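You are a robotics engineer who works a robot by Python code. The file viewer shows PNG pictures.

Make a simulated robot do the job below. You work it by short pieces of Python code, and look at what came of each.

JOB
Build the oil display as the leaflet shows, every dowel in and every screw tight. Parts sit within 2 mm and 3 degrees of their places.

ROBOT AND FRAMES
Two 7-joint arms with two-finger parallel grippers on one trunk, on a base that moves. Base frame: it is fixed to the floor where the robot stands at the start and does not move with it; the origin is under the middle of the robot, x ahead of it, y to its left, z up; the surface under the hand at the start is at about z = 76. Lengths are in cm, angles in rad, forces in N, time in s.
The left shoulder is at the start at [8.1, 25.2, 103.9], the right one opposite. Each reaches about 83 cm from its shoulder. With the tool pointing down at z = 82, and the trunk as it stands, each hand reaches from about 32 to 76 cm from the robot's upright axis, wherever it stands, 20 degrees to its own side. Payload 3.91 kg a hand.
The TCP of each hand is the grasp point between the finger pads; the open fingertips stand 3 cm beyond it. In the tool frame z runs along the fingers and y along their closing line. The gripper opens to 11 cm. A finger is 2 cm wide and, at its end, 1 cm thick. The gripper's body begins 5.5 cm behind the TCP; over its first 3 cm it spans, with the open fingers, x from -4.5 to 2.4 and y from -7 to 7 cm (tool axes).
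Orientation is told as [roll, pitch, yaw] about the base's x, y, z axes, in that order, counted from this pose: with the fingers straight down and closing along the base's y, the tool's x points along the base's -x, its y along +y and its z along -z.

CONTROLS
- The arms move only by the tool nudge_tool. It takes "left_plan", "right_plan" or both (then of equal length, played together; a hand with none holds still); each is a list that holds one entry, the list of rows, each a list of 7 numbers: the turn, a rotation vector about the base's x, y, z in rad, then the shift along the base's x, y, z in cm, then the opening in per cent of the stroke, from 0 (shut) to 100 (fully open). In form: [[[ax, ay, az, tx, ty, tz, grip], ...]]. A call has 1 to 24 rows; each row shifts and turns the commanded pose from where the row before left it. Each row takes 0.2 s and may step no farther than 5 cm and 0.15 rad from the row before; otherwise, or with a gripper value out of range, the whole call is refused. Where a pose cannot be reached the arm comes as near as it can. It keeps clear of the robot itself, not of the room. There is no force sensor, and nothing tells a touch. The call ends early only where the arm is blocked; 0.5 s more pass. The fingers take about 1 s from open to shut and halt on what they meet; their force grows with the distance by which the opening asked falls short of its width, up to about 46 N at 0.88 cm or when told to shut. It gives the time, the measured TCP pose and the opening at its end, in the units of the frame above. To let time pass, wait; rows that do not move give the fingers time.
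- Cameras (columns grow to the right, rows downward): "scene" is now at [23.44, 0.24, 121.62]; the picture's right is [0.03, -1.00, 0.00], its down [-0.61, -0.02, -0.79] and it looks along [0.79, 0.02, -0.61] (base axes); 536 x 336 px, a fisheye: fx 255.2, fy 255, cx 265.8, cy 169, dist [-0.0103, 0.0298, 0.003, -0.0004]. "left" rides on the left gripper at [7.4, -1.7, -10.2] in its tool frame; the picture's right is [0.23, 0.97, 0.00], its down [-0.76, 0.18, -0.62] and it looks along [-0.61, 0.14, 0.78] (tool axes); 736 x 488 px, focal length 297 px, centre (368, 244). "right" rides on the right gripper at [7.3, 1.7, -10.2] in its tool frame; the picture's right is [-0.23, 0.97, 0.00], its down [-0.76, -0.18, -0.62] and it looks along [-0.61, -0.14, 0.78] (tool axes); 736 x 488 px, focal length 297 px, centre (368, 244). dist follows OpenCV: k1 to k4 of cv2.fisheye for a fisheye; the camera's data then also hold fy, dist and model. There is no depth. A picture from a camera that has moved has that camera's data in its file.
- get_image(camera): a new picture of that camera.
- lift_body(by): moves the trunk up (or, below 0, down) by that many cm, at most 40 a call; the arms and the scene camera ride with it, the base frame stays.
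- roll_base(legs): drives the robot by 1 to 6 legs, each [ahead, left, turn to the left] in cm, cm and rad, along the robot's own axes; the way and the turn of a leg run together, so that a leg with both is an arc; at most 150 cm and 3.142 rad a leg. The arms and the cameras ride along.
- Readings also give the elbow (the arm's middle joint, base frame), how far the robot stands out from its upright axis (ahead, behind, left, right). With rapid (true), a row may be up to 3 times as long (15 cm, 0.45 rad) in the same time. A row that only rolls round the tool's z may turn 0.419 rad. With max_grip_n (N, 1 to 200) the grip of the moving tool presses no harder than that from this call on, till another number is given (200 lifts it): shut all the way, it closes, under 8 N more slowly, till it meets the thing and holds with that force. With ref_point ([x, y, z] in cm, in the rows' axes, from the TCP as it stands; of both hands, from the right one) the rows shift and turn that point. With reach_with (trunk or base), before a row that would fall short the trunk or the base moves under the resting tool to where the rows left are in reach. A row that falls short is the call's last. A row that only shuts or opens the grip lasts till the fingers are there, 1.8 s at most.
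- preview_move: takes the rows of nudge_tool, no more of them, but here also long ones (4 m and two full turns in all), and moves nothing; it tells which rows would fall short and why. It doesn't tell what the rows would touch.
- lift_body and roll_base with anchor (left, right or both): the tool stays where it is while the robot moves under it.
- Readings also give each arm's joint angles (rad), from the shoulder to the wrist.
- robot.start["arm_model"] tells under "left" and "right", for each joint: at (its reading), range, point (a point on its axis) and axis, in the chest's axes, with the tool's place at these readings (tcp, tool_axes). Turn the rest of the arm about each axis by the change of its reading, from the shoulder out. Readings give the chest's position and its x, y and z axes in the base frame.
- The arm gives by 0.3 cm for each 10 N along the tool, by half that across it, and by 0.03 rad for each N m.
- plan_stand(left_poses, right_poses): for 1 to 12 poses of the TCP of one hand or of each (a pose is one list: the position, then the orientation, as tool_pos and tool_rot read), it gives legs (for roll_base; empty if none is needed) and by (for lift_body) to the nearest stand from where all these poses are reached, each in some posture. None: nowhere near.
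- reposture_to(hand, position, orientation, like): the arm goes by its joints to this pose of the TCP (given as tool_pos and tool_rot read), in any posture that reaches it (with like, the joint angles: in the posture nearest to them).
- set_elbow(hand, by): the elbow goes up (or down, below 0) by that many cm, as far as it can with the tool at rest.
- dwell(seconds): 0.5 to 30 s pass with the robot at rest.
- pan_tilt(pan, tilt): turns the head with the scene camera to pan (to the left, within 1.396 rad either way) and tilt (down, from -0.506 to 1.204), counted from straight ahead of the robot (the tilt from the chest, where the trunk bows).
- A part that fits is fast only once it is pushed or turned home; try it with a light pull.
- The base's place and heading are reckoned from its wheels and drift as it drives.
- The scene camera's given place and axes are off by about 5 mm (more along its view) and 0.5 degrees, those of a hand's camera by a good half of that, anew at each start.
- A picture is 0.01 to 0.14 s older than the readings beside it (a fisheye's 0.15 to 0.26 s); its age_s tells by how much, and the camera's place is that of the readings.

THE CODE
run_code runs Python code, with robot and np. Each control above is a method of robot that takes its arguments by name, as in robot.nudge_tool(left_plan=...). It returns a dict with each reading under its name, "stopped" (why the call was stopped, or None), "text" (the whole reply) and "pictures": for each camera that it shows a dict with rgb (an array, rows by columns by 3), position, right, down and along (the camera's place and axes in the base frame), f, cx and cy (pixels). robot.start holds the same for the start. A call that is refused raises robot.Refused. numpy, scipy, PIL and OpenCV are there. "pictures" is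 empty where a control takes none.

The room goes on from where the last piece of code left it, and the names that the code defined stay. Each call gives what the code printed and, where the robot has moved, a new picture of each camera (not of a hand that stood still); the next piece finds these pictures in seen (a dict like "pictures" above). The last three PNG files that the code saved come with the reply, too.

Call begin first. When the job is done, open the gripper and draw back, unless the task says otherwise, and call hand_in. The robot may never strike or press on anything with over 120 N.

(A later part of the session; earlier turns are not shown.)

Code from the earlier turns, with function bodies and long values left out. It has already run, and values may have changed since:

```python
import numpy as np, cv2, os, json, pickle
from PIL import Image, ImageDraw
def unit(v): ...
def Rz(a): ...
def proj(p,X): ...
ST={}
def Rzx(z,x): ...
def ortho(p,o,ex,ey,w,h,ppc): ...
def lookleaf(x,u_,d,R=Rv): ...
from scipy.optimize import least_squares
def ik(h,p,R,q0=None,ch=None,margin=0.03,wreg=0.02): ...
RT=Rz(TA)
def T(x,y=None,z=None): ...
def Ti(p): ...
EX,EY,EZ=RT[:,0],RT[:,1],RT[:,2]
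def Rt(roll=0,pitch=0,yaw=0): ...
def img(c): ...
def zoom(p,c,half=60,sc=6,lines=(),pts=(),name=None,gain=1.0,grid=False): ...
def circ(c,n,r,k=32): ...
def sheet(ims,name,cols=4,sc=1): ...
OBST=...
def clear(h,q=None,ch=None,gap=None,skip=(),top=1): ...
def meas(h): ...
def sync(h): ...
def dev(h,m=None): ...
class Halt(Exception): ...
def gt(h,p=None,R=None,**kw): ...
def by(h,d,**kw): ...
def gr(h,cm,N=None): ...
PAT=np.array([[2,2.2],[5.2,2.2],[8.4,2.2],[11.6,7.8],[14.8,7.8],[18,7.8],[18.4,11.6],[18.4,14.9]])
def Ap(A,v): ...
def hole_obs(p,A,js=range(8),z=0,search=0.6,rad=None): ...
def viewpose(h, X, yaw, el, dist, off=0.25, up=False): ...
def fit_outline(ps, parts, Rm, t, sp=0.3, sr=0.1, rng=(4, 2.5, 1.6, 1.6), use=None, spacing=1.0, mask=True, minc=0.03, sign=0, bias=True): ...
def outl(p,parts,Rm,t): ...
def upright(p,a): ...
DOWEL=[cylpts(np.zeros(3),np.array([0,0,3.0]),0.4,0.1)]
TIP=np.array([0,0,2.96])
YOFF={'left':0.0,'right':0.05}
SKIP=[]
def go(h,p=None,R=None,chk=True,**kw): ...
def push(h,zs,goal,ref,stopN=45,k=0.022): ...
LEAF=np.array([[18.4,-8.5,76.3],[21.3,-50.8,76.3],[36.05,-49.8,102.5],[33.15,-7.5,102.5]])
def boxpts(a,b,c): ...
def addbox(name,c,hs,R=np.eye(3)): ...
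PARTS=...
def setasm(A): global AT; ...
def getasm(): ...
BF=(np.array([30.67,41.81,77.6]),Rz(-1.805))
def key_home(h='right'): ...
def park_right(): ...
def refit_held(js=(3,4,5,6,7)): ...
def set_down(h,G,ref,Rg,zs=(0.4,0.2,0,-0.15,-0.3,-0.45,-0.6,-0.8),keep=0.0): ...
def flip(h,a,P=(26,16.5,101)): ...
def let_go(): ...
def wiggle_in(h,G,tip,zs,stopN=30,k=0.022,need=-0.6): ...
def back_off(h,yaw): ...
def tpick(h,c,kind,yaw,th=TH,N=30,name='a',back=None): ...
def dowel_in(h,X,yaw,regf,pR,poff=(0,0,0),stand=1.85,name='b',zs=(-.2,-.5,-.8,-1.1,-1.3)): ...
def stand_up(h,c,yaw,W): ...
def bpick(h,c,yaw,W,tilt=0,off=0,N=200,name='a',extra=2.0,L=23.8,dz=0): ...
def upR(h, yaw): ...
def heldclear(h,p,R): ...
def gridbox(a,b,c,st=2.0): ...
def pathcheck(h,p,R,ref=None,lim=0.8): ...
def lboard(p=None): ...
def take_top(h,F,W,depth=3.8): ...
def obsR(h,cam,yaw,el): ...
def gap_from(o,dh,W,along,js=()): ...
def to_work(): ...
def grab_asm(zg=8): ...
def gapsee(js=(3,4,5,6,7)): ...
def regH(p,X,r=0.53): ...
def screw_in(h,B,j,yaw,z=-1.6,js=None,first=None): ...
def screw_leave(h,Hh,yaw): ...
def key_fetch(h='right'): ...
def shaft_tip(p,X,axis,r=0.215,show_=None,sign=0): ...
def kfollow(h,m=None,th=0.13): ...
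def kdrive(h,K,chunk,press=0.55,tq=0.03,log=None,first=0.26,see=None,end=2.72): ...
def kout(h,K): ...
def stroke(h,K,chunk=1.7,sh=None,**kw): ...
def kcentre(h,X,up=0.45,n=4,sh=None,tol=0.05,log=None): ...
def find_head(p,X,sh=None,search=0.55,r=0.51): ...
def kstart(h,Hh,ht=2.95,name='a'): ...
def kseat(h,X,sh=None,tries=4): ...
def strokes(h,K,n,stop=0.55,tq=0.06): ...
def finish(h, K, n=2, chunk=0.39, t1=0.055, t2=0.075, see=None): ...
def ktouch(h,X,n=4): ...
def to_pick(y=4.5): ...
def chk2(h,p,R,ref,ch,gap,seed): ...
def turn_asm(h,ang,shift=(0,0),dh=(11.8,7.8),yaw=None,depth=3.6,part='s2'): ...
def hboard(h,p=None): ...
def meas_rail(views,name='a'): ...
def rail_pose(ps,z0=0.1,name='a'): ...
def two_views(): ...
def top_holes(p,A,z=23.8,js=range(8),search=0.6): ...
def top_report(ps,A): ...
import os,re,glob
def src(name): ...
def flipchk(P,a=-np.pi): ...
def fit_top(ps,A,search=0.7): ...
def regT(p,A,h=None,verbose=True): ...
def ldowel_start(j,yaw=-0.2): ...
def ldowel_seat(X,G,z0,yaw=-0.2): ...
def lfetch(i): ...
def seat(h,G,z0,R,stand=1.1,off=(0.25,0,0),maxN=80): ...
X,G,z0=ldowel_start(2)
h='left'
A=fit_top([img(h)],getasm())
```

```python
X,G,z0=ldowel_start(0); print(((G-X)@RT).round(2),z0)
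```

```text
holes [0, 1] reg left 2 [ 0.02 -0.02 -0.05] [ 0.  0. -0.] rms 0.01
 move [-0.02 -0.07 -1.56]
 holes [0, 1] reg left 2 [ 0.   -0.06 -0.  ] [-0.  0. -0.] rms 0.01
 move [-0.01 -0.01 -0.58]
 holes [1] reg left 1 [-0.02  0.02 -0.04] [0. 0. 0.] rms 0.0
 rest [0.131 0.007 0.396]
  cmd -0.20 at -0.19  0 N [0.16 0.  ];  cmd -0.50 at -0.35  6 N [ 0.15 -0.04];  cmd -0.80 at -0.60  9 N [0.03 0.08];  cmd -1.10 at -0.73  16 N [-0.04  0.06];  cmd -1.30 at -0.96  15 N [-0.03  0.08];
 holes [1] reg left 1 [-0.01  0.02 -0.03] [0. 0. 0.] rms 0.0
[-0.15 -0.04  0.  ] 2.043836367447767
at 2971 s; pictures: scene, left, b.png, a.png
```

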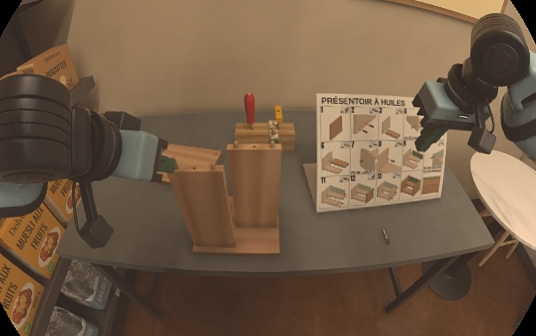

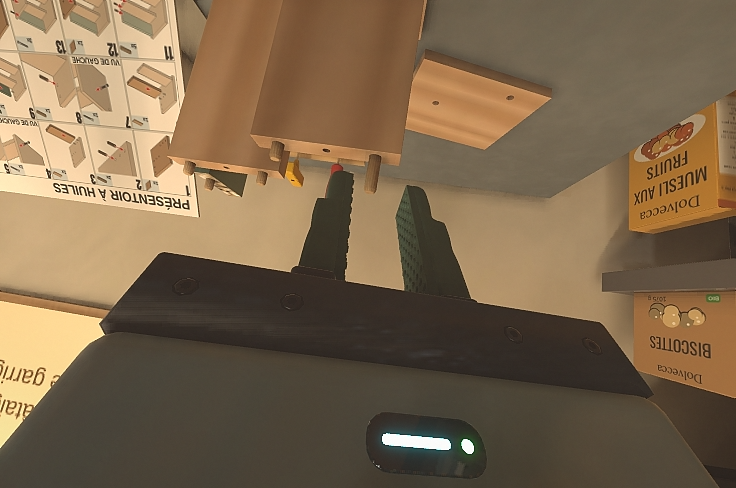

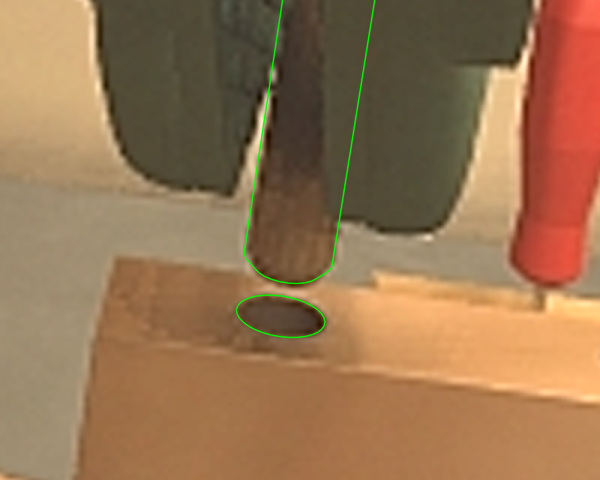

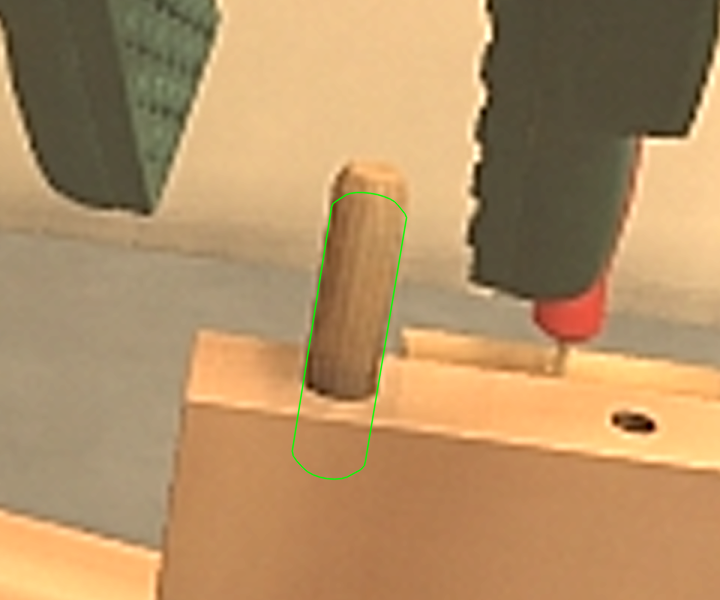

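```python
ldowel_seat(X,G,2.35)
h='left'; gt(h,[6,14,113],Rt(0,-0.35,0)); p0=img(h); A=fit_top([p0],getasm()); setasm(A)
gt(h,[9,12,109],Rt(0,-0.8,0)); p=regT(img(h),A)
def dheights(p,A,js=(0,2,3,5,6),h0=1.12):
    sh=[];out={}
    for j in js:
        X=Ap(A,[*PAT[j],23.8]); uv=proj(p,X)
        if not(15<uv[0]<720 and 15<uv[1]<470): continue
        F=fit_outline([p],DOWEL,A[1],X+[0,0,h0-3],sp=[0.03,0.03,0.2],sr=[0.001]*3,use=lambda k,Y:Y[2]>2.3,spacing=0.7,rng=(2.5,1.6,1.6),bias=False)
        out[j]=round(h0+F['x'][2],2); sh.append(upright(p,zoom(p,X+[0,0,0.6],(18,22),8,outl(p,DOWEL,F['R'],F['t']),gain=1.3)))
    sheet(sh,'a',cols=5); return out
print(dheights(p,A))
```

```text
2.36@17N 2.16@28N 1.83@36N 1.70@50N 1.37@57N 1.30@61N 1.14@63N 1.13@69N 1.02@72N [-0.15 -0.21]
 holes [1, 7] reg left 2 [-0.09 -0.07 -0.09] [ 0.001  0.001 -0.002] rms 0.04
top [ 5.99 21.58 77.6 ] yaw -1.5796 [1, 4, 7] max res 0.014
 holes [1, 4] reg left 2 [-0.01 -0.03  0.  ] [-0. -0.  0.] rms 0.02
{0: np.float64(1.02), 2: np.float64(1.03), 3: np.float64(1.03), 5: np.float64(1.09), 6: np.float64(1.05)}
at 2986 s; pictures: scene, left, c.png, a.png
```

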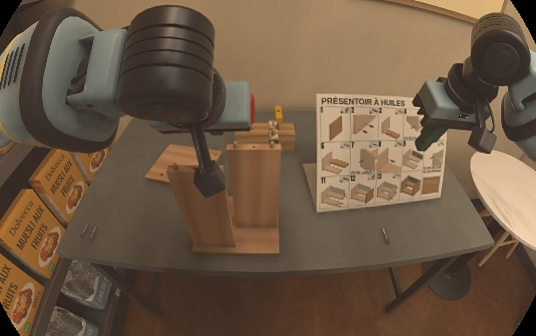

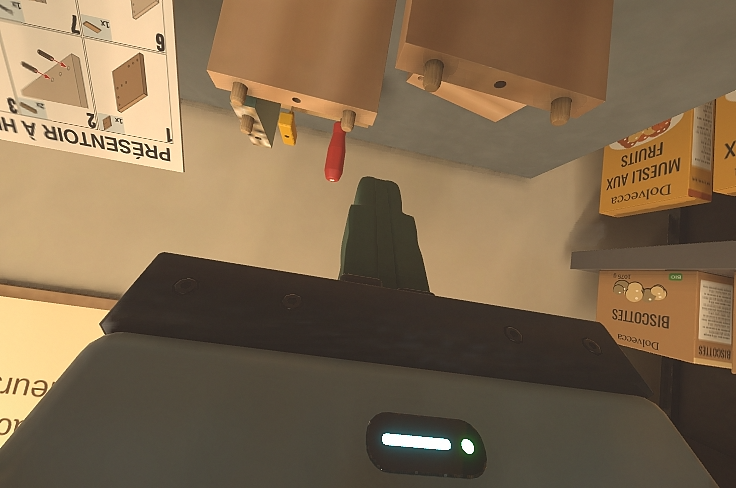

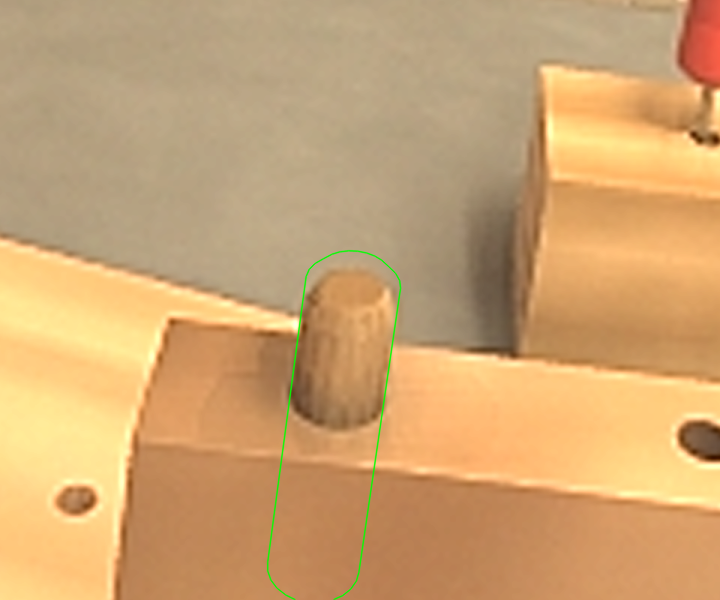

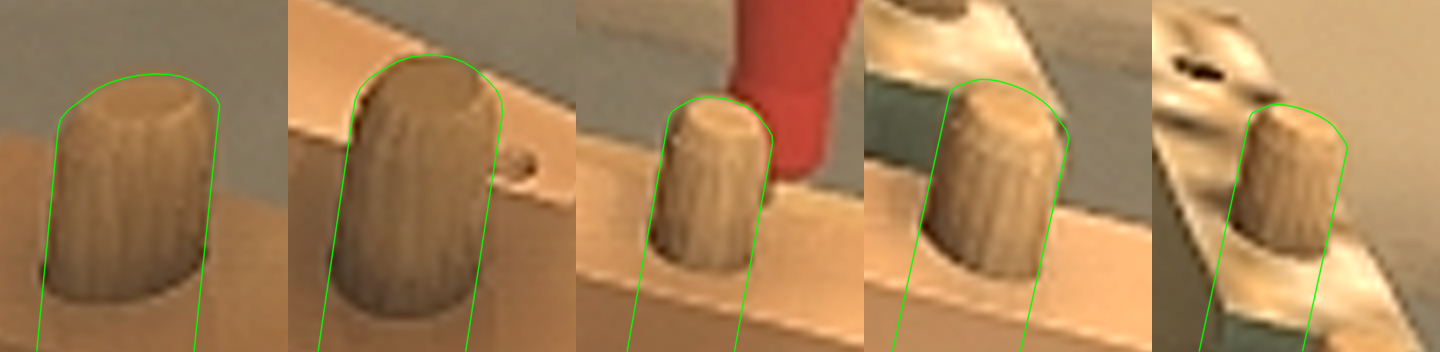

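```python
gt('left',[10,30,111],Rt(0,-0.4,0))
h='right'; p=img(h); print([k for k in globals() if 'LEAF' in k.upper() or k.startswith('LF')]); src('leaf_feats'); src('ortho')
```

```text
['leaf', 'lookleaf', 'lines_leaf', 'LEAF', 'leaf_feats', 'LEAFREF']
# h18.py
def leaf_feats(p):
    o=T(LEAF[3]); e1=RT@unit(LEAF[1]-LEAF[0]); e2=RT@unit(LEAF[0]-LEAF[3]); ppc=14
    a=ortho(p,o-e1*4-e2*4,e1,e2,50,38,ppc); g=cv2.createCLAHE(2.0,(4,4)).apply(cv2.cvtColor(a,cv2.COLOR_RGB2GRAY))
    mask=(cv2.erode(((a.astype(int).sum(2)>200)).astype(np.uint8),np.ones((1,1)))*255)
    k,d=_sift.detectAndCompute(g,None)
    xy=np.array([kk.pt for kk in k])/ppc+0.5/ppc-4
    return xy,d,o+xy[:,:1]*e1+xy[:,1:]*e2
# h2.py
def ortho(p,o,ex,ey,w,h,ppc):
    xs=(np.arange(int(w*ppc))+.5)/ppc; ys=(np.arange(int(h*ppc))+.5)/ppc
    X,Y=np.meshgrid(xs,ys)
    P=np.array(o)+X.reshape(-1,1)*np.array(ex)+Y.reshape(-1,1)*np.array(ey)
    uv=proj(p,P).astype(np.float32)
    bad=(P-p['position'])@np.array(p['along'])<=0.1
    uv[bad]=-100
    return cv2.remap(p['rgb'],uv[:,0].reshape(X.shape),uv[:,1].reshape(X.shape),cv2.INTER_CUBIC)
at 2987 s; pictures: scene, left
```

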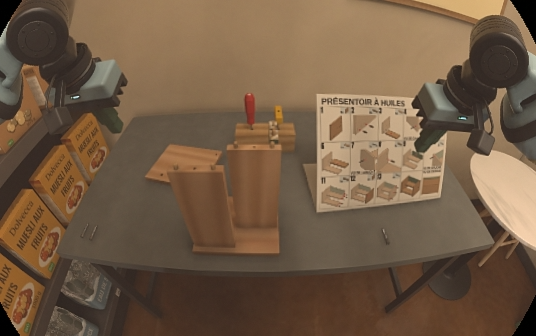

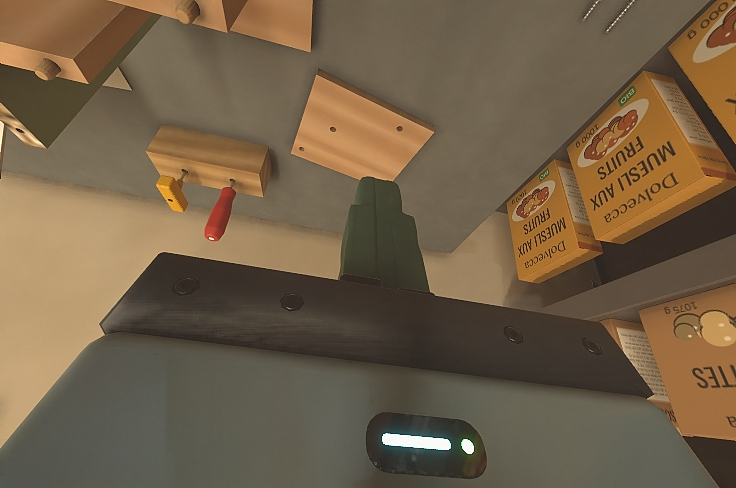

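```python
print(np.round(LEAF,1)); print(sorted(glob.glob('*.png'))[:80]); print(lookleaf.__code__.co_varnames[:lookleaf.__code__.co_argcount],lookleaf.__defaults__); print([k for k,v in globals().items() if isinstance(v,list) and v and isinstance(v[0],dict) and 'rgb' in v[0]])
```

```text
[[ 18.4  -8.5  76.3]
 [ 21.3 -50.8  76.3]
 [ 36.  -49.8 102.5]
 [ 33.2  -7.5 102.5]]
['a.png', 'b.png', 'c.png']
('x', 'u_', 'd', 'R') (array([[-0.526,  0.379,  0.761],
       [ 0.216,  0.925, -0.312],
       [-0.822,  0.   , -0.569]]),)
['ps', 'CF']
at 2987 s; pictures: none, as the robot has not moved
```

```python
h='right'; L=np.array(LEAF); o=T(L[3]); e1=RT@unit(L[1]-L[0]); e2=RT@unit(L[0]-L[3])
def lview(u,dist=17.3):
    X=T(L[0]+u*(L[1]-L[0])+0.16*(L[3]-L[0])); P,R=viewpose(h,X,0.07,0.51,dist,off=0.2); return X,P,R
X,P,R=lview(0.29); print(Ti(P)); q,e=ik(h,P,R); print(q.round(2),e,clear(h,q))
gt(h,[12,-22,100],R); go(h,P,R); p=img(h)
a=ortho(p,o+e2*19,e1,e2,27,11.5,50); Image.fromarray(np.clip(a*1.7,0,255).astype(np.uint8)).save('a.png')
a=ortho(p,o+e2*21+e1*8.5,e1,e2,9.5,8,120); Image.fromarray(np.clip(a*1.7,0,255).astype(np.uint8)).save('b.png')
```

```text
[ 18.799 -22.445  88.268]
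[ 1.57  0.92 -1.24  1.86  0.57 -1.01  1.  ] 4.296588808536409e-05 (3.0, 'leaflet', 'finger')
at 2990 s; pictures: scene, right, a.png, b.png
```

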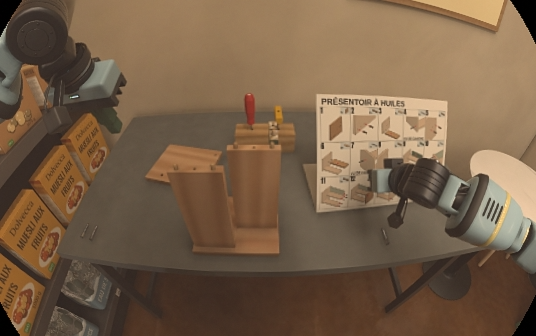

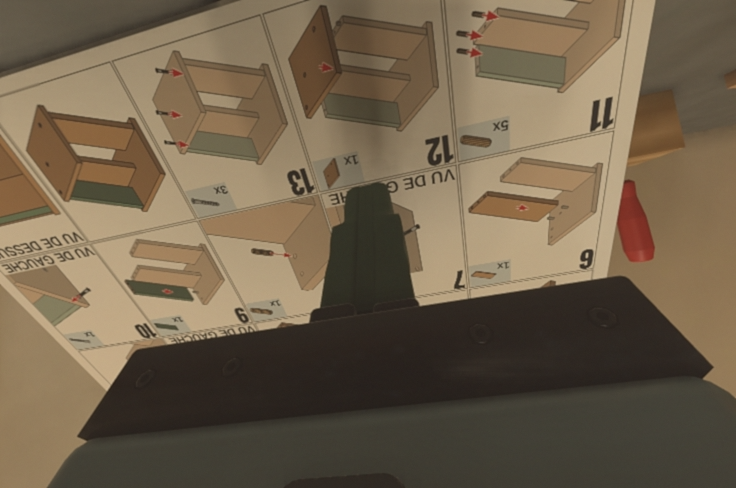

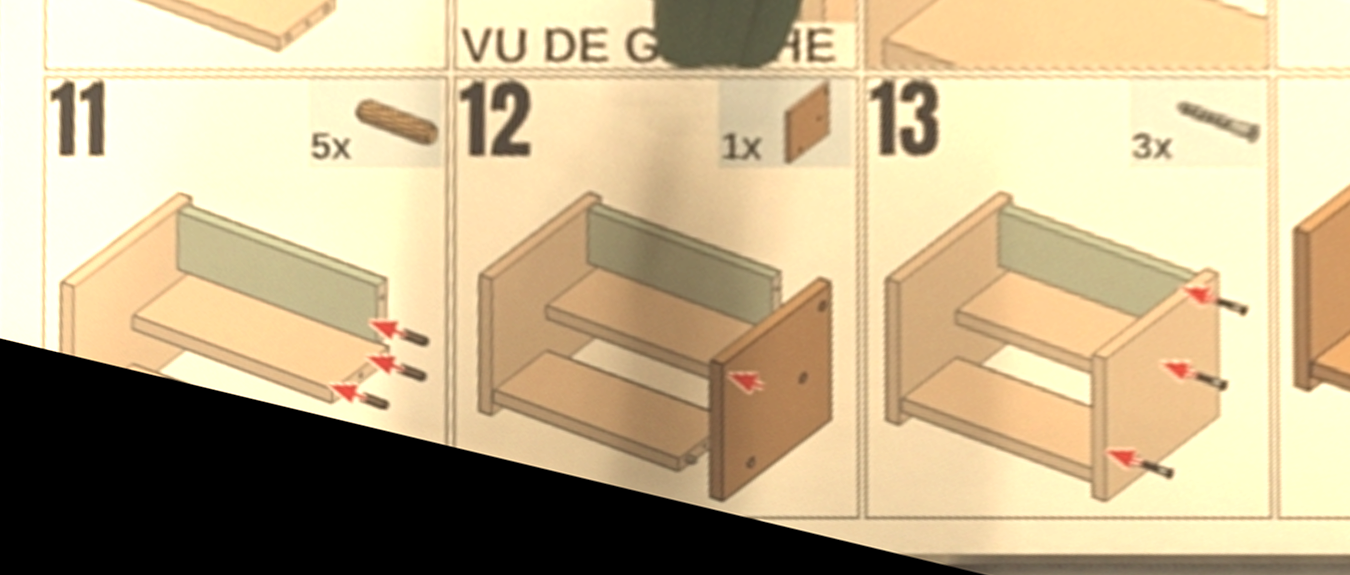

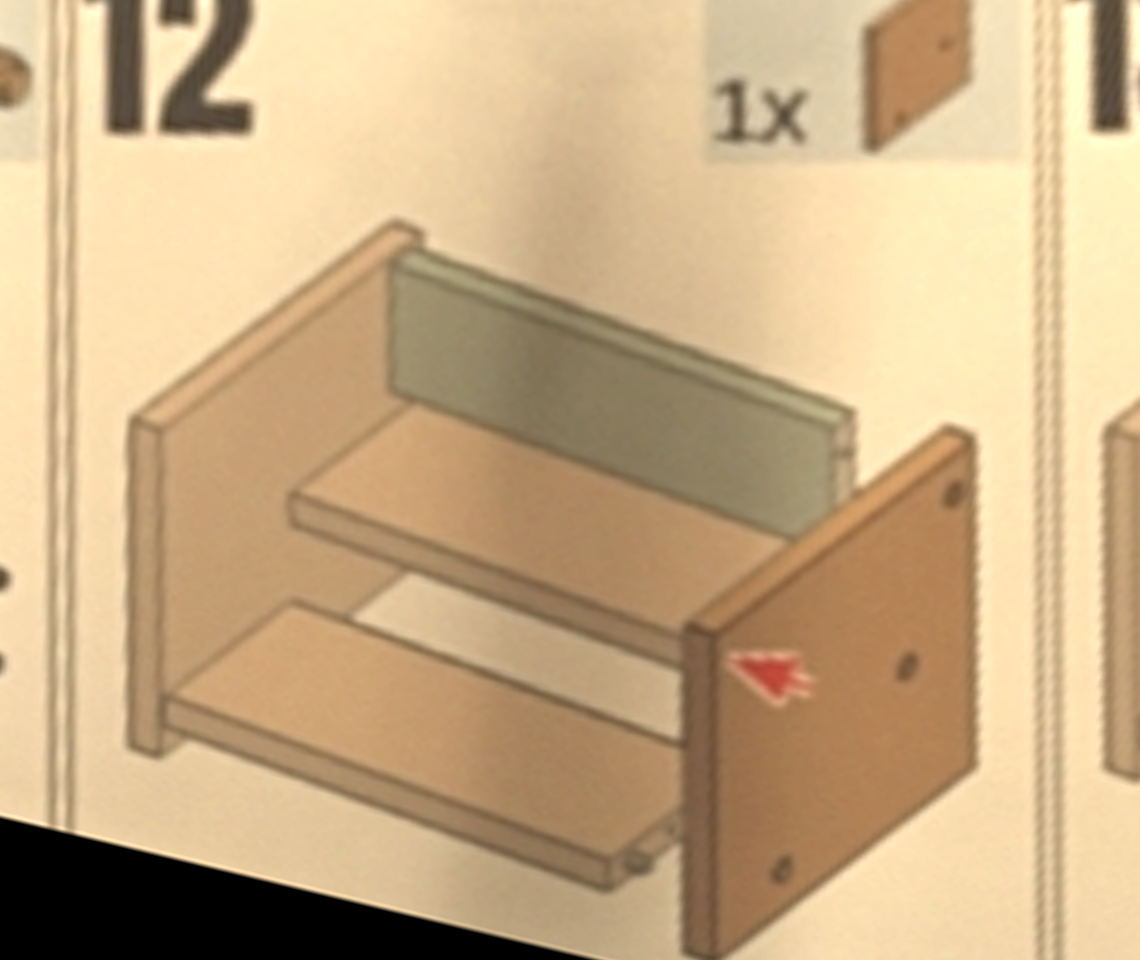

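```python
gt('right',[10,-22,98]); gt('right',[8,-22,108],Rt(0,-0.35,0))
def reseat(h,j,A,Ns=(55,68,76,82,87),z0=1.05,yaw=-0.2):
    G=Ap(A,[*PAT[j],23.8]); R=Rt(0,-0.1,yaw); ref=TIP+[0,YOFF[h],0]+np.array([0.25,0,0]); SKIP[:]=list(PARTS)
    go(h,G+[0,0,z0+2.5],R,ref=ref); go(h,G+[0,0,z0+0.3],ref=ref); log=[]; zc=z0
    for N in (25,)+tuple(Ns):
        z=zc-N*0.03; go(h,G+[0,0,z],ref=ref,free=False,chk=False); X=np.mean([(lambda m:m[0]+m[1]@ref-G)(meas(h))],0); log.append('%.2f@%dN'%(X[2],(X[2]-z)/0.03)); zc=min(zc,0.5*zc+0.5*X[2])
    print(j,' '.join(log),(X@RT)[:2].round(2)); go(h,G+[0,0,z0+2.5],ref=ref,free=False,chk=False,step=1.5); SKIP[:]=[]
h='left'; A=getasm(); gt(h,[9,18,111]); reseat(h,2,A)
gt(h,[9,12,109],Rt(0,-0.8,0)); p=regT(img(h),A); print(dheights(p,A,h0=1.0))
```

```text
2 1.07@25N 1.09@56N 1.09@69N 0.93@71N 0.88@78N 0.81@82N [-0.23 -0.15]
STOPPED: stopped in row 1 (left hand): the arm was blocked; the commanded pose is now the measured one
DEV left [ 0.029 -0.097 -2.75 ] [-0.006 -0.018  0.002] ['stopped in row 1 (left hand): the arm was blocked; the commanded pose is now the measured one']
left T [  8.095  13.063 105.17 ] [ 0.    -0.119 -0.198] gap 0.52 q [2.293, 0.445, -1.47, 1.682, 1.686, -1.684, 1.075] elb [ -5.416  41.547 118.29 ] t 2999.7
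Traceback (most recent call last):
  File "code270", line 8, in <module>
    h='left'; A=getasm(); gt(h,[9,18,111]); reseat(h,2,A)
                                            ~~~~~~^^^^^^^
  File "code270", line 7, in reseat
    print(j,' '.join(log),(X@RT)[:2].round(2)); go(h,G+[0,0,z0+2.5],ref=ref,free=False,chk=False,step=1.5); SKIP[:]=[]
                                                ~~^^^^^^^^^^^^^^^^^^^^^^^^^^^^^^^^^^^^^^^^^^^^^^^^^^^^^^^^
Halt
at 3000 s; pictures: scene, right, left
```

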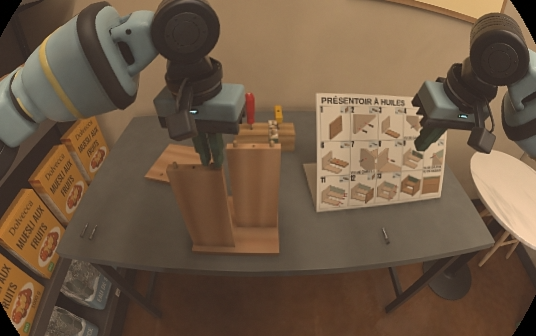

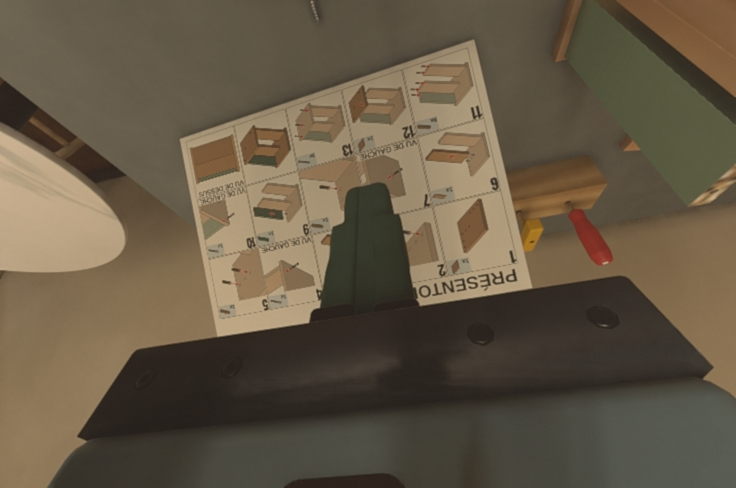

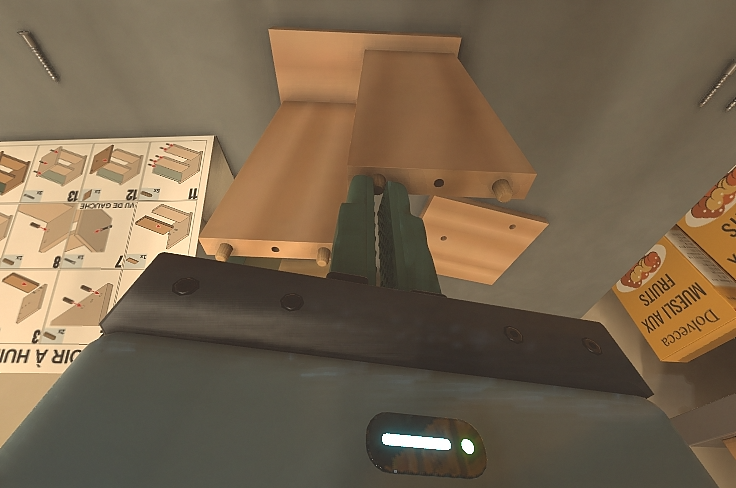

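```python
h='left'; sync(h); SKIP[:]=list(PARTS); gr(h,2.0); by(h,[0,0,3],step=1.5,free=False); SKIP[:]=[]; gr(h,0,N=200)
gt(h,[6,14,113],Rt(0,-0.35,0)); A=fit_top([img(h)],getasm()); setasm(A)
gt(h,[9,12,109],Rt(0,-0.8,0)); p=regT(img(h),A); print(dheights(p,A,h0=1.0))
```

```text
top [ 5.82 21.56 77.6 ] yaw -1.5739 [1, 4, 7] max res 0.033
 holes [1, 4] reg left 2 [-0.07  0.1   0.1 ] [ 0. -0.  0.] rms 0.01
{0: np.float64(1.02), 2: np.float64(0.88), 3: np.float64(1.03), 5: np.float64(1.04), 6: np.float64(0.87)}
at 3005 s; pictures: scene, left, a.png
```

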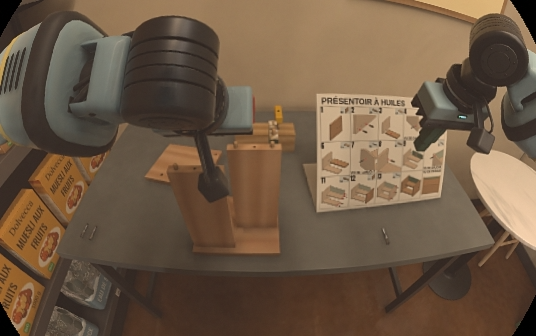

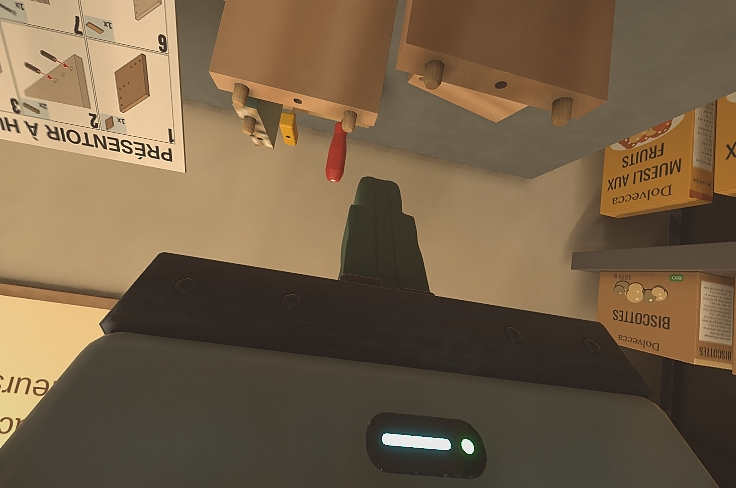

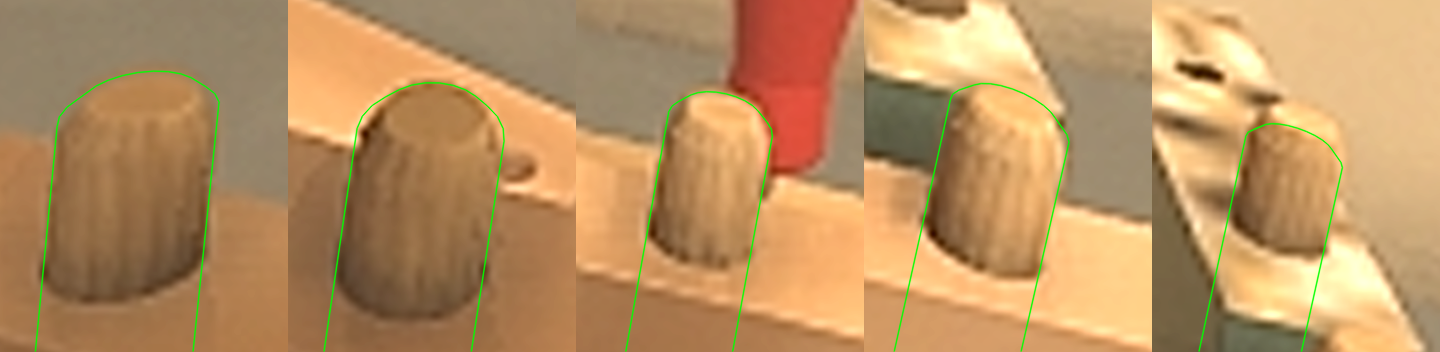

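```python
code=r'''
def reseat(h,j,A,Ns=(60,72,78,83,86),z0=1.05,yaw=-0.2,oy=0.42):
    G=Ap(A,[*PAT[j],23.8]); R=Rt(0,-0.1,yaw); ref=TIP+[0,YOFF[h],0]+np.array([0.15,oy,0]); SKIP[:]=list(PARTS)
    go(h,G+[0,0,z0+2.5],R,ref=ref); go(h,G+[0,0,z0+0.3],ref=ref); log=[]; zc=z0
    try:
        for N in (25,)+tuple(Ns):
            z=zc-N*0.03; go(h,G+[0,0,z],ref=ref,free=False,chk=False); m=meas(h); X=m[0]+m[1]@ref-G; log.append('%.2f@%dN'%(X[2],(X[2]-z)/0.03)); zc=min(zc,0.3*zc+0.7*X[2])
        print(j,' '.join(log),(X@RT)[:2].round(2),'gap',ST[h+'_finger_gap']); go(h,G+[0,0,z0+0.5],ref=ref,free=False,chk=False,step=4)
    except Halt: print(j,log); sync(h)
    if ST[h+'_finger_gap']>0.2: gr(h,1.6)
    go(h,G+[0,0,z0+2.5],R,ref=ref,free=False,chk=False); gr(h,0,N=200); SKIP[:]=[]
'''
open('h33.py','a').write(code); exec(code)
h='left'; reseat(h,0,A)
gt(h,[9,12,109],Rt(0,-0.8,0)); p=regT(img(h),A); print(dheights(p,A,h0=0.97))
```

```text
0 0.95@21N 0.85@55N 0.88@71N 0.90@78N 0.82@81N 0.71@81N [-0.38 -0.29] gap 0.01
 holes [1, 4] reg left 2 [-0.26  0.22 -0.04] [-0.007 -0.     0.003] rms 0.1
{0: np.float64(0.83), 2: np.float64(0.86), 3: np.float64(1.01), 5: np.float64(1.07), 6: np.float64(0.9)}
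at 3015 s; pictures: scene, a.png
```

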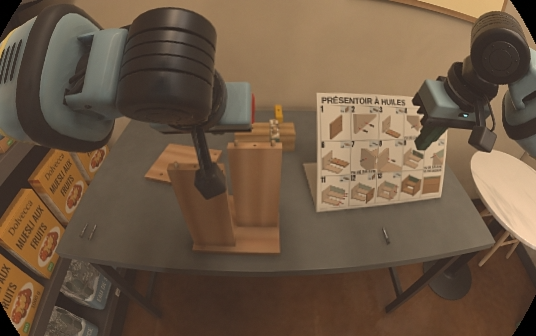

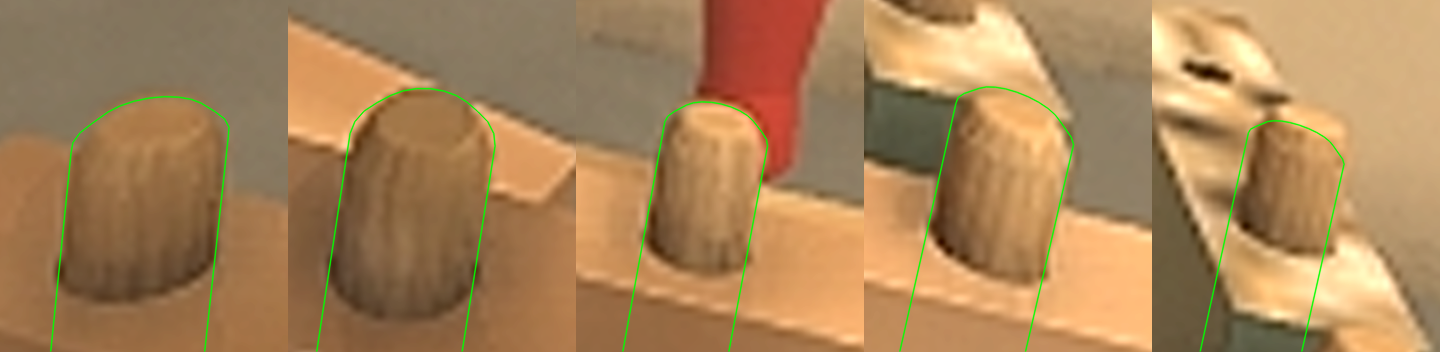

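```python
h='left'
def refit():
    gt(h,[6,14,113],Rt(0,-0.35,0)); A=fit_top([img(h)],getasm()); setasm(A); return A
for j in (3,5,6):
    A=refit(); reseat(h,j,A,Ns=(60,72,78,83,85),oy=0.35)
A=refit(); gt(h,[9,12,109],Rt(0,-0.8,0)); p=regT(img(h),A); print(dheights(p,A,h0=0.87))
```

```text
top [ 6.24 21.56 77.6 ] yaw -1.5869 [1, 4, 7] max res 0.023
3 0.94@21N 1.00@60N 0.97@71N 0.91@76N 0.88@81N 0.88@84N [-0.04  0.08] gap 0.01
top [ 6.16 21.47 77.6 ] yaw -1.5892 [1, 4, 7] max res 0.079
5 1.04@24N 0.89@55N 0.91@70N 0.86@76N 0.85@82N 0.79@82N [-0.16 -0.03] gap 0.01
top [ 6.21 21.52 77.6 ] yaw -1.5862 [1, 4, 7] max res 0.073
6 1.09@26N 0.98@57N 0.95@70N 0.91@76N 0.90@82N 0.87@83N [-0.2  -0.04] gap 0.01
top [ 6.27 21.5  77.6 ] yaw -1.5792 [1, 4, 7] max res 0.023
 holes [1, 4] reg left 2 [-0.02 -0.03  0.  ] [-0.001 -0.     0.001] rms 0.05
{0: np.float64(0.87), 2: np.float64(0.72), 3: np.float64(0.9), 5: np.float64(0.87), 6: np.float64(0.7)}
at 3043 s; pictures: scene, a.png
```

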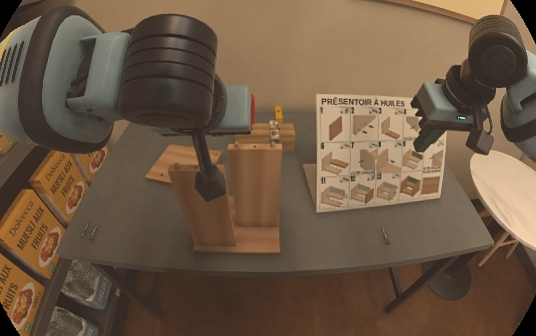

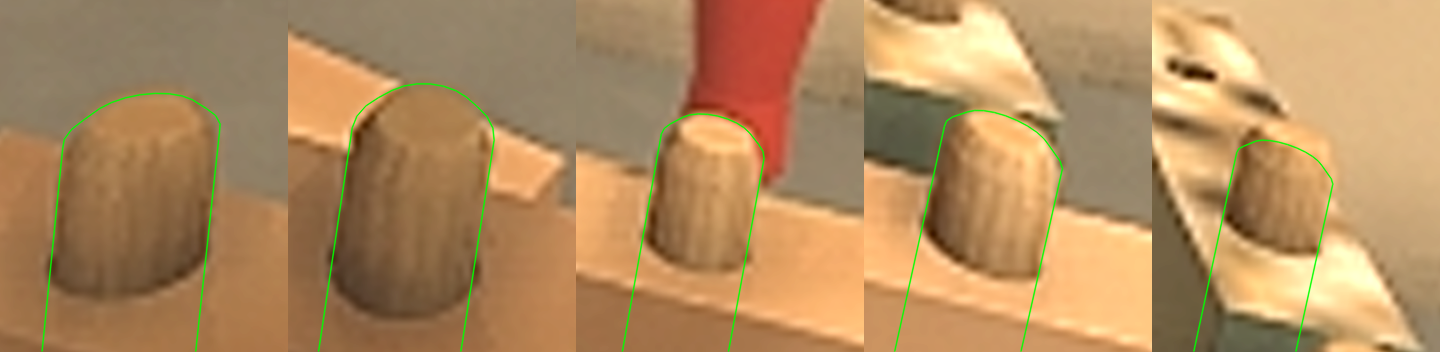

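```python
h='left'; gt(h,[12,28,112],Rt(0,-0.45,0)); gt(h,[24,32,100],Rt(0,-0.55,0)); p=img(h)
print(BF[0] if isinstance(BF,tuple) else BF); src('fit_A'); src('hole_obs'); src('pathcheck'); src('jcheck')
```

```text
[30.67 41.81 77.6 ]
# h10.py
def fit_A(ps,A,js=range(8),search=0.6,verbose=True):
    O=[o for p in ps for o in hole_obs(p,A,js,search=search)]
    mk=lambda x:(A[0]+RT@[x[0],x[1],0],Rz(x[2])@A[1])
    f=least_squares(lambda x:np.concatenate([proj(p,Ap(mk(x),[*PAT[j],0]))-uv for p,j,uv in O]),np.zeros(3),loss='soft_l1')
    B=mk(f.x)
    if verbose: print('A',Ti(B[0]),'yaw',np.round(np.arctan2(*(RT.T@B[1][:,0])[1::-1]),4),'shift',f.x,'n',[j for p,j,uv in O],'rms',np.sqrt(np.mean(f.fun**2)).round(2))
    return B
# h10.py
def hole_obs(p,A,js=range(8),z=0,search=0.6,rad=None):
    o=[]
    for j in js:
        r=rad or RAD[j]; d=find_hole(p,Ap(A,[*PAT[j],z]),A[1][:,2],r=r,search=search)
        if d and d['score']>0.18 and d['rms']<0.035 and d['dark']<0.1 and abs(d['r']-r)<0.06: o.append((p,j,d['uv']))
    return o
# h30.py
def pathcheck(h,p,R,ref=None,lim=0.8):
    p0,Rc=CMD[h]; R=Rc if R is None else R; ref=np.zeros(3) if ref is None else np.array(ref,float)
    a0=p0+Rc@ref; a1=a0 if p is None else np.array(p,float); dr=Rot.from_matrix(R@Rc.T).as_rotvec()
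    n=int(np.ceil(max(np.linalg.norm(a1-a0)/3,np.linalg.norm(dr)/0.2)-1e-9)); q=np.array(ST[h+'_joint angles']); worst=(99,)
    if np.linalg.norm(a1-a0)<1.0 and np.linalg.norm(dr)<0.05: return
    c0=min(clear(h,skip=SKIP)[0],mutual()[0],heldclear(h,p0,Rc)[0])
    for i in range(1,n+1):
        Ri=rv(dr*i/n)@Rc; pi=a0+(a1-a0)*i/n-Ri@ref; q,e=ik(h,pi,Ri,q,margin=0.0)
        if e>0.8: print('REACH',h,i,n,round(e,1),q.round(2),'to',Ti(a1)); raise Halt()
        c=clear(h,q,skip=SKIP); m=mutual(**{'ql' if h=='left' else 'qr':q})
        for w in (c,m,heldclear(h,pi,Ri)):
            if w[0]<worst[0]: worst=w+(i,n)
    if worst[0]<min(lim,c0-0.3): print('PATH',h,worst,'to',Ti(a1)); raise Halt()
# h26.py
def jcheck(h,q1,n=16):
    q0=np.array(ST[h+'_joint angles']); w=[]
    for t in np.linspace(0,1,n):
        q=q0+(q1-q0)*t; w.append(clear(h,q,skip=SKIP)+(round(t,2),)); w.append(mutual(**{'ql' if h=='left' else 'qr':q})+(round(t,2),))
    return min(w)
at 3046 s; pictures: scene, left
```

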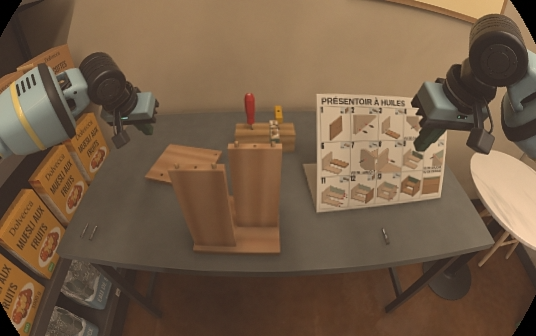

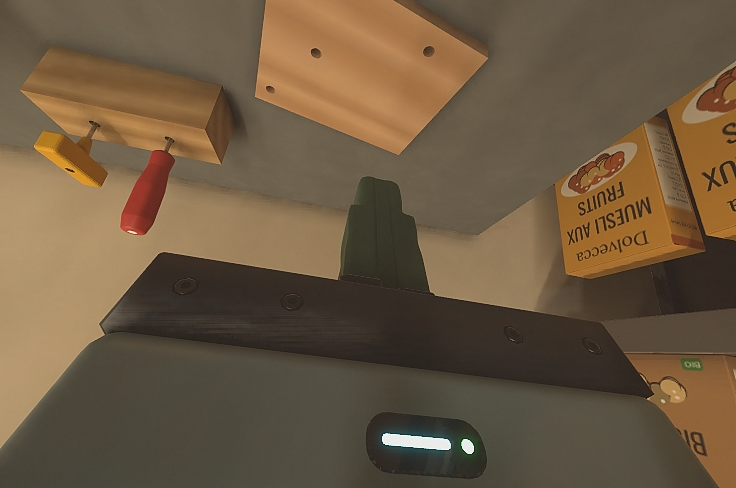

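```python
code=r'''
BPART=[boxpts([0,20],[0,17],[-1.6,0])]
def fitB(ps,Bp,search=1.0):
    O=[o for p in ps for o in hole_obs(p,Bp,(1,4,7),search=search,rad=0.5)]
    if len(O)>=2:
        mk=lambda x:(Bp[0]+[x[0],x[1],0],Rz(x[2])@Bp[1])
        f=least_squares(lambda x:np.concatenate([proj(p,Ap(mk(x),[*PAT[j],0]))-uv for p,j,uv in O]),np.zeros(3),loss='soft_l1'); Bp=mk(f.x); rms=np.sqrt(np.mean(f.fun**2)).round(2)
    else: rms=None
    Rl=RT.T@Bp[1]; print('B',Ti(Bp[0]).round(2),'yaw %.3f'%np.arctan2(Rl[1,0],Rl[0,0]),[o[1] for o in O],rms)
    addbox('Bflat',Ti(Ap(Bp,[10,8.5,-0.8])),[10,8.5,0.8],Rl); return Bp
def bwire(Bp):
    P=Ap(Bp,BPART[0]); return [P[[0,1,3,2,0,4,5,7,6,4]],P[[1,5]],P[[3,7]],P[[2,6]]]+[circ(Ap(Bp,[*PAT[j],0]),Bp[1][:,2],0.5) for j in (1,4,7)]
'''
open('h33.py','a').write(code); exec(code)
Bp=fitB([p],(T(30.67,41.81,77.6),RT@Rz(-1.805))); zoom(p,[370,90],(150,90),3,bwire(Bp),name='a')
h='left'; A=getasm()
def pinchR(yaw,side):  # fingers along yaw, camera on the left (+1) or right (-1)
    f=RT@np.array([np.cos(yaw),np.sin(yaw),0]); return Rzx(f,side*np.cross(EZ,f))
for side in (1,-1):
  for yaw in (0,-0.35):
    print('side',side,'yaw',yaw,'tool y',(RT.T@pinchR(yaw,side)[:,1]).round(1))
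    for seed in ([1.8,1.2,-1.8,2.2,0.3,-1.0,0],[1.0,1.0,-1.0,2.0,0,0.8,-1.5],[1.0,1.0,-1.0,2.0,0,0.8,1.5],[1.8,1.2,-1.8,2.2,0.3,-1.0,2.5]):
        q=seed; row=[]
        for P in [(-10,34,76.8),(-1.5,34,76.8),(0,34,82),(10,34,92),(18,32,106),(14,18,106),(8.9,8.5,106),(8.9,8.5,102.3),(-1,8.5,102.3)]:
            q,e=ik(h,T(*P),pinchR(yaw,side),q); row.append(round(e,1))
            if P in [(-1.5,34,76.8),(8.9,8.5,102.3)]: row.append(q.round(1).tolist())
        print('  ',row)
```

```text
B [30.61 41.78 77.6 ] yaw -1.806 [1, 4, 7] 0.06
side 1 yaw 0 tool y [0. 0. 1.]
   [np.float64(0.0), np.float64(0.0), [1.2, 1.1, -1.9, 2.1, -1.1, -1.5, 0.6], np.float64(0.0), np.float64(0.0), np.float64(0.0), np.float64(0.0), np.float64(0.0), np.float64(0.0), [1.8, 0.4, -1.6, 2.2, -0.3, -1.8, -0.0], np.float64(0.0)]
   [np.float64(0.0), np.float64(0.0), [0.4, 1.0, -0.9, 2.1, 1.8, 1.1, -2.7], np.float64(0.0), np.float64(0.0), np.float64(1.5), np.float64(2.4), np.float64(3.1), np.float64(1.7), [1.9, 0.4, -1.8, 2.2, 2.8, 1.9, -3.0], np.float64(3.8)]
   [np.float64(0.0), np.float64(0.0), [0.4, 1.0, -0.9, 2.1, -1.3, -1.1, 0.4], np.float64(0.0), np.float64(0.0), np.float64(0.0), np.float64(0.0), np.float64(0.0), np.float64(0.0), [1.4, 0.3, -1.2, 2.2, -0.6, -1.6, -0.4], np.float64(0.0)]
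   [np.float64(0.0), np.float64(0.0), [1.4, 1.0, -2.2, 2.1, -1.0, -1.6, 0.7], np.float64(0.0), np.float64(0.0), np.float64(0.0), np.float64(0.0), np.float64(0.0), np.float64(0.0), [1.9, 0.4, -1.7, 2.2, -0.2, -1.9, 0.1], np.float64(0.0)]
side 1 yaw -0.35 tool y [0. 0. 1.]
   [np.float64(0.0), np.float64(0.0), [1.2, 1.2, -1.9, 2.0, -1.4, -1.1, 0.8], np.float64(0.0), np.float64(0.0), np.float64(0.0), np.float64(0.0), np.float64(0.0), np.float64(0.0), [1.8, 0.6, -1.6, 2.3, -0.3, -1.4, 0.0], np.float64(1.3)]
   [np.float64(0.0), np.float64(0.0), [0.4, 1.1, -0.9, 2.0, 1.5, 0.8, -2.3], np.float64(0.0), np.float64(0.0), np.float64(0.0), np.float64(0.7), np.float64(1.8), np.float64(0.5), [2.0, 0.6, -1.8, 2.3, 2.8, 1.4, -3.0], np.float64(1.3)]
   [np.float64(0.0), np.float64(0.0), [0.4, 1.1, -0.9, 2.0, -1.6, -0.8, 0.8], np.float64(0.0), np.float64(0.0), np.float64(0.0), np.float64(0.0), np.float64(0.0), np.float64(0.0), [1.5, 0.6, -1.3, 2.3, -0.3, -1.3, -0.3], np.float64(1.3)]
   [np.float64(0.0), np.float64(0.0), [1.5, 1.1, -2.2, 2.0, -1.4, -1.3, 0.9], np.float64(0.0), np.float64(0.0), np.float64(0.0), np.float64(0.0), np.float64(0.0), np.float64(0.0), [1.9, 0.6, -1.7, 2.3, -0.3, -1.4, 0.1], np.float64(1.3)]
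side -1 yaw 0 tool y [ 0.  0. -1.]
   [np.float64(0.0), np.float64(0.0), [0.8, 1.1, -1.4, 2.1, 1.9, 1.3, 0.5], np.float64(0.0), np.float64(0.0), np.float64(1.5), np.float64(0.0), np.float64(0.0), np.float64(0.0), [1.5, 0.3, -1.3, 2.2, 2.6, 1.7, -0.3], np.float64(0.0)]
   [np.float64(0.0), np.float64(0.0), [0.4, 1.0, -1.0, 2.1, -1.3, -1.1, -2.7], np.float64(0.0), np.float64(0.0), np.float64(0.0), np.float64(0.0), np.float64(0.0), np.float64(0.0), [2.0, 0.3, -1.8, 2.2, -0.1, -1.9, -2.9], np.float64(3.7)]
   [np.float64(0.0), np.float64(0.0), [0.3, 0.9, -0.8, 2.1, 1.8, 1.0, 0.4], np.float64(0.0), np.float64(0.0), np.float64(1.5), np.float64(0.0), np.float64(0.0), np.float64(0.0), [1.5, 0.3, -1.3, 2.2, 2.6, 1.7, -0.3], np.float64(0.0)]
   [np.float64(0.0), np.float64(0.0), [-0.1, 0.0, 0.1, 2.1, -0.4, 0.1, 2.1], np.float64(0.0), np.float64(0.0), np.float64(0.0), np.float64(0.0), np.float64(0.0), np.float64(0.0), [0.8, -0.1, -0.7, 2.2, -0.8, -1.1, 2.1], np.float64(0.0)]
side -1 yaw -0.35 tool y [ 0.  0. -1.]
   [np.float64(0.0), np.float64(0.0), [1.0, 1.2, -1.7, 2.0, 1.7, 1.1, 0.8], np.float64(0.0), np.float64(0.0), np.float64(0.0), np.float64(0.7), np.float64(0.6), np.float64(0.0), [1.1, 0.3, -0.9, 2.3, 2.8, 1.1, -0.8], np.float64(1.3)]
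   [np.float64(0.0), np.float64(0.0), [0.6, 1.2, -1.1, 2.0, -1.6, -0.9, -2.3], np.float64(0.0), np.float64(0.0), np.float64(0.0), np.float64(0.0), np.float64(0.0), np.float64(0.0), [2.0, 0.5, -1.8, 2.3, -0.3, -1.4, -2.9], np.float64(1.3)]
   [np.float64(0.0), np.float64(0.0), [0.5, 1.2, -1.0, 2.0, 1.5, 0.8, 0.8], np.float64(0.0), np.float64(0.0), np.float64(0.0), np.float64(0.7), np.float64(0.6), np.float64(0.0), [1.1, 0.3, -0.9, 2.3, 2.8, 1.1, -0.8], np.float64(1.3)]
   [np.float64(0.0), np.float64(0.0), [-0.0, 0.4, 0.1, 2.0, -0.8, 0.3, 2.7], np.float64(0.0), np.float64(0.0), np.float64(0.0), np.float64(0.0), np.float64(0.0), np.float64(0.0), [1.1, 0.4, -0.9, 2.3, -0.4, -1.1, 2.5], np.float64(1.3)]
at 3046 s; pictures: a.png
```

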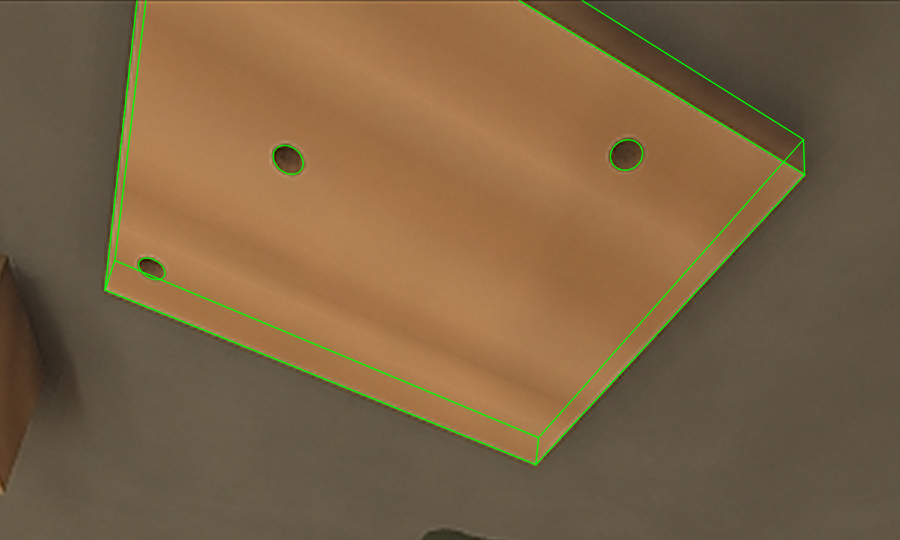

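```python
code=r'''
def dragB(Bp,hloc,goals,tilt=0.6,N=11):
    h='left'; ref=np.array([0.95,0,2.96]); yawB=lambda Bp:np.arctan2(*(RT.T@Bp[1][:,1])[1::-1])
    X=Ap(Bp,[10,hloc,0]); R=Rt(0,-tilt,yawB(Bp)); gr(h,8.0); go(h,X+[0,0,4],R,ref=ref); SKIP[:]=['Bflat']; go(h,X+[0,0,0.6],ref=ref)
    o=push(h,[0.1,-0.1,-0.25,-0.4,-0.55,-0.7],X,ref,N,k=0.025); z=X[2]+o[-1][0]
    for ox,oy,yw in goals:
        Bn=(T(ox,oy,77.6),RT@Rz(yw)); Xn=Ap(Bn,[10,hloc,0]); Xn[2]=z; go(h,Xn,Rt(0,-tilt,yawB(Bn)),ref=ref,step=1.2,free=False); print(' dev',[np.round(x,3) for x in dev(h)])
    by(h,[0,0,3],free=False); OBST.pop('Bflat'); SKIP[:]=[]; return Bn
'''
open('h33.py','a').write(code); exec(code)
h='left'; q,e=ik(h,Ap(Bp,[10,7,0])-Rt(0,-0.6,-0.235)@np.array([0.95,0,2.96]),Rt(0,-0.6,-0.235)); print(q.round(2),e)
Bn=dragB(Bp,7,[(27,47,-np.pi/2),(12,47,-np.pi/2)])
gt(h,[14,36,100],Rt(0,-0.3,0)); p=img(h); Bp=fitB([p],Bn,search=1.5); zoom(p,[370,150],(260,150),2,bwire(Bp),name='a')
```

```text
[ 1.84  0.42 -1.6   0.75  1.41 -0.73  0.18] 8.845818906962412e-05
  cmd 0.10 at 0.16  2 N [ 0.11 -0.02];  cmd -0.10 at 0.04  5 N [ 0.09 -0.06];  cmd -0.25 at 0.04  11 N [ 0.1  -0.04];
 dev [array([-0.049,  0.011,  0.411]), array([ 0.001, -0.005, -0.002])]
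 dev [array([-0.022, -0.218,  0.171]), array([-0.002, -0.007,  0.   ])]
B [14.14 46.85 77.6 ] yaw -1.676 [1, 4, 7] 0.28
at 3057 s; pictures: scene, left, a.png
```

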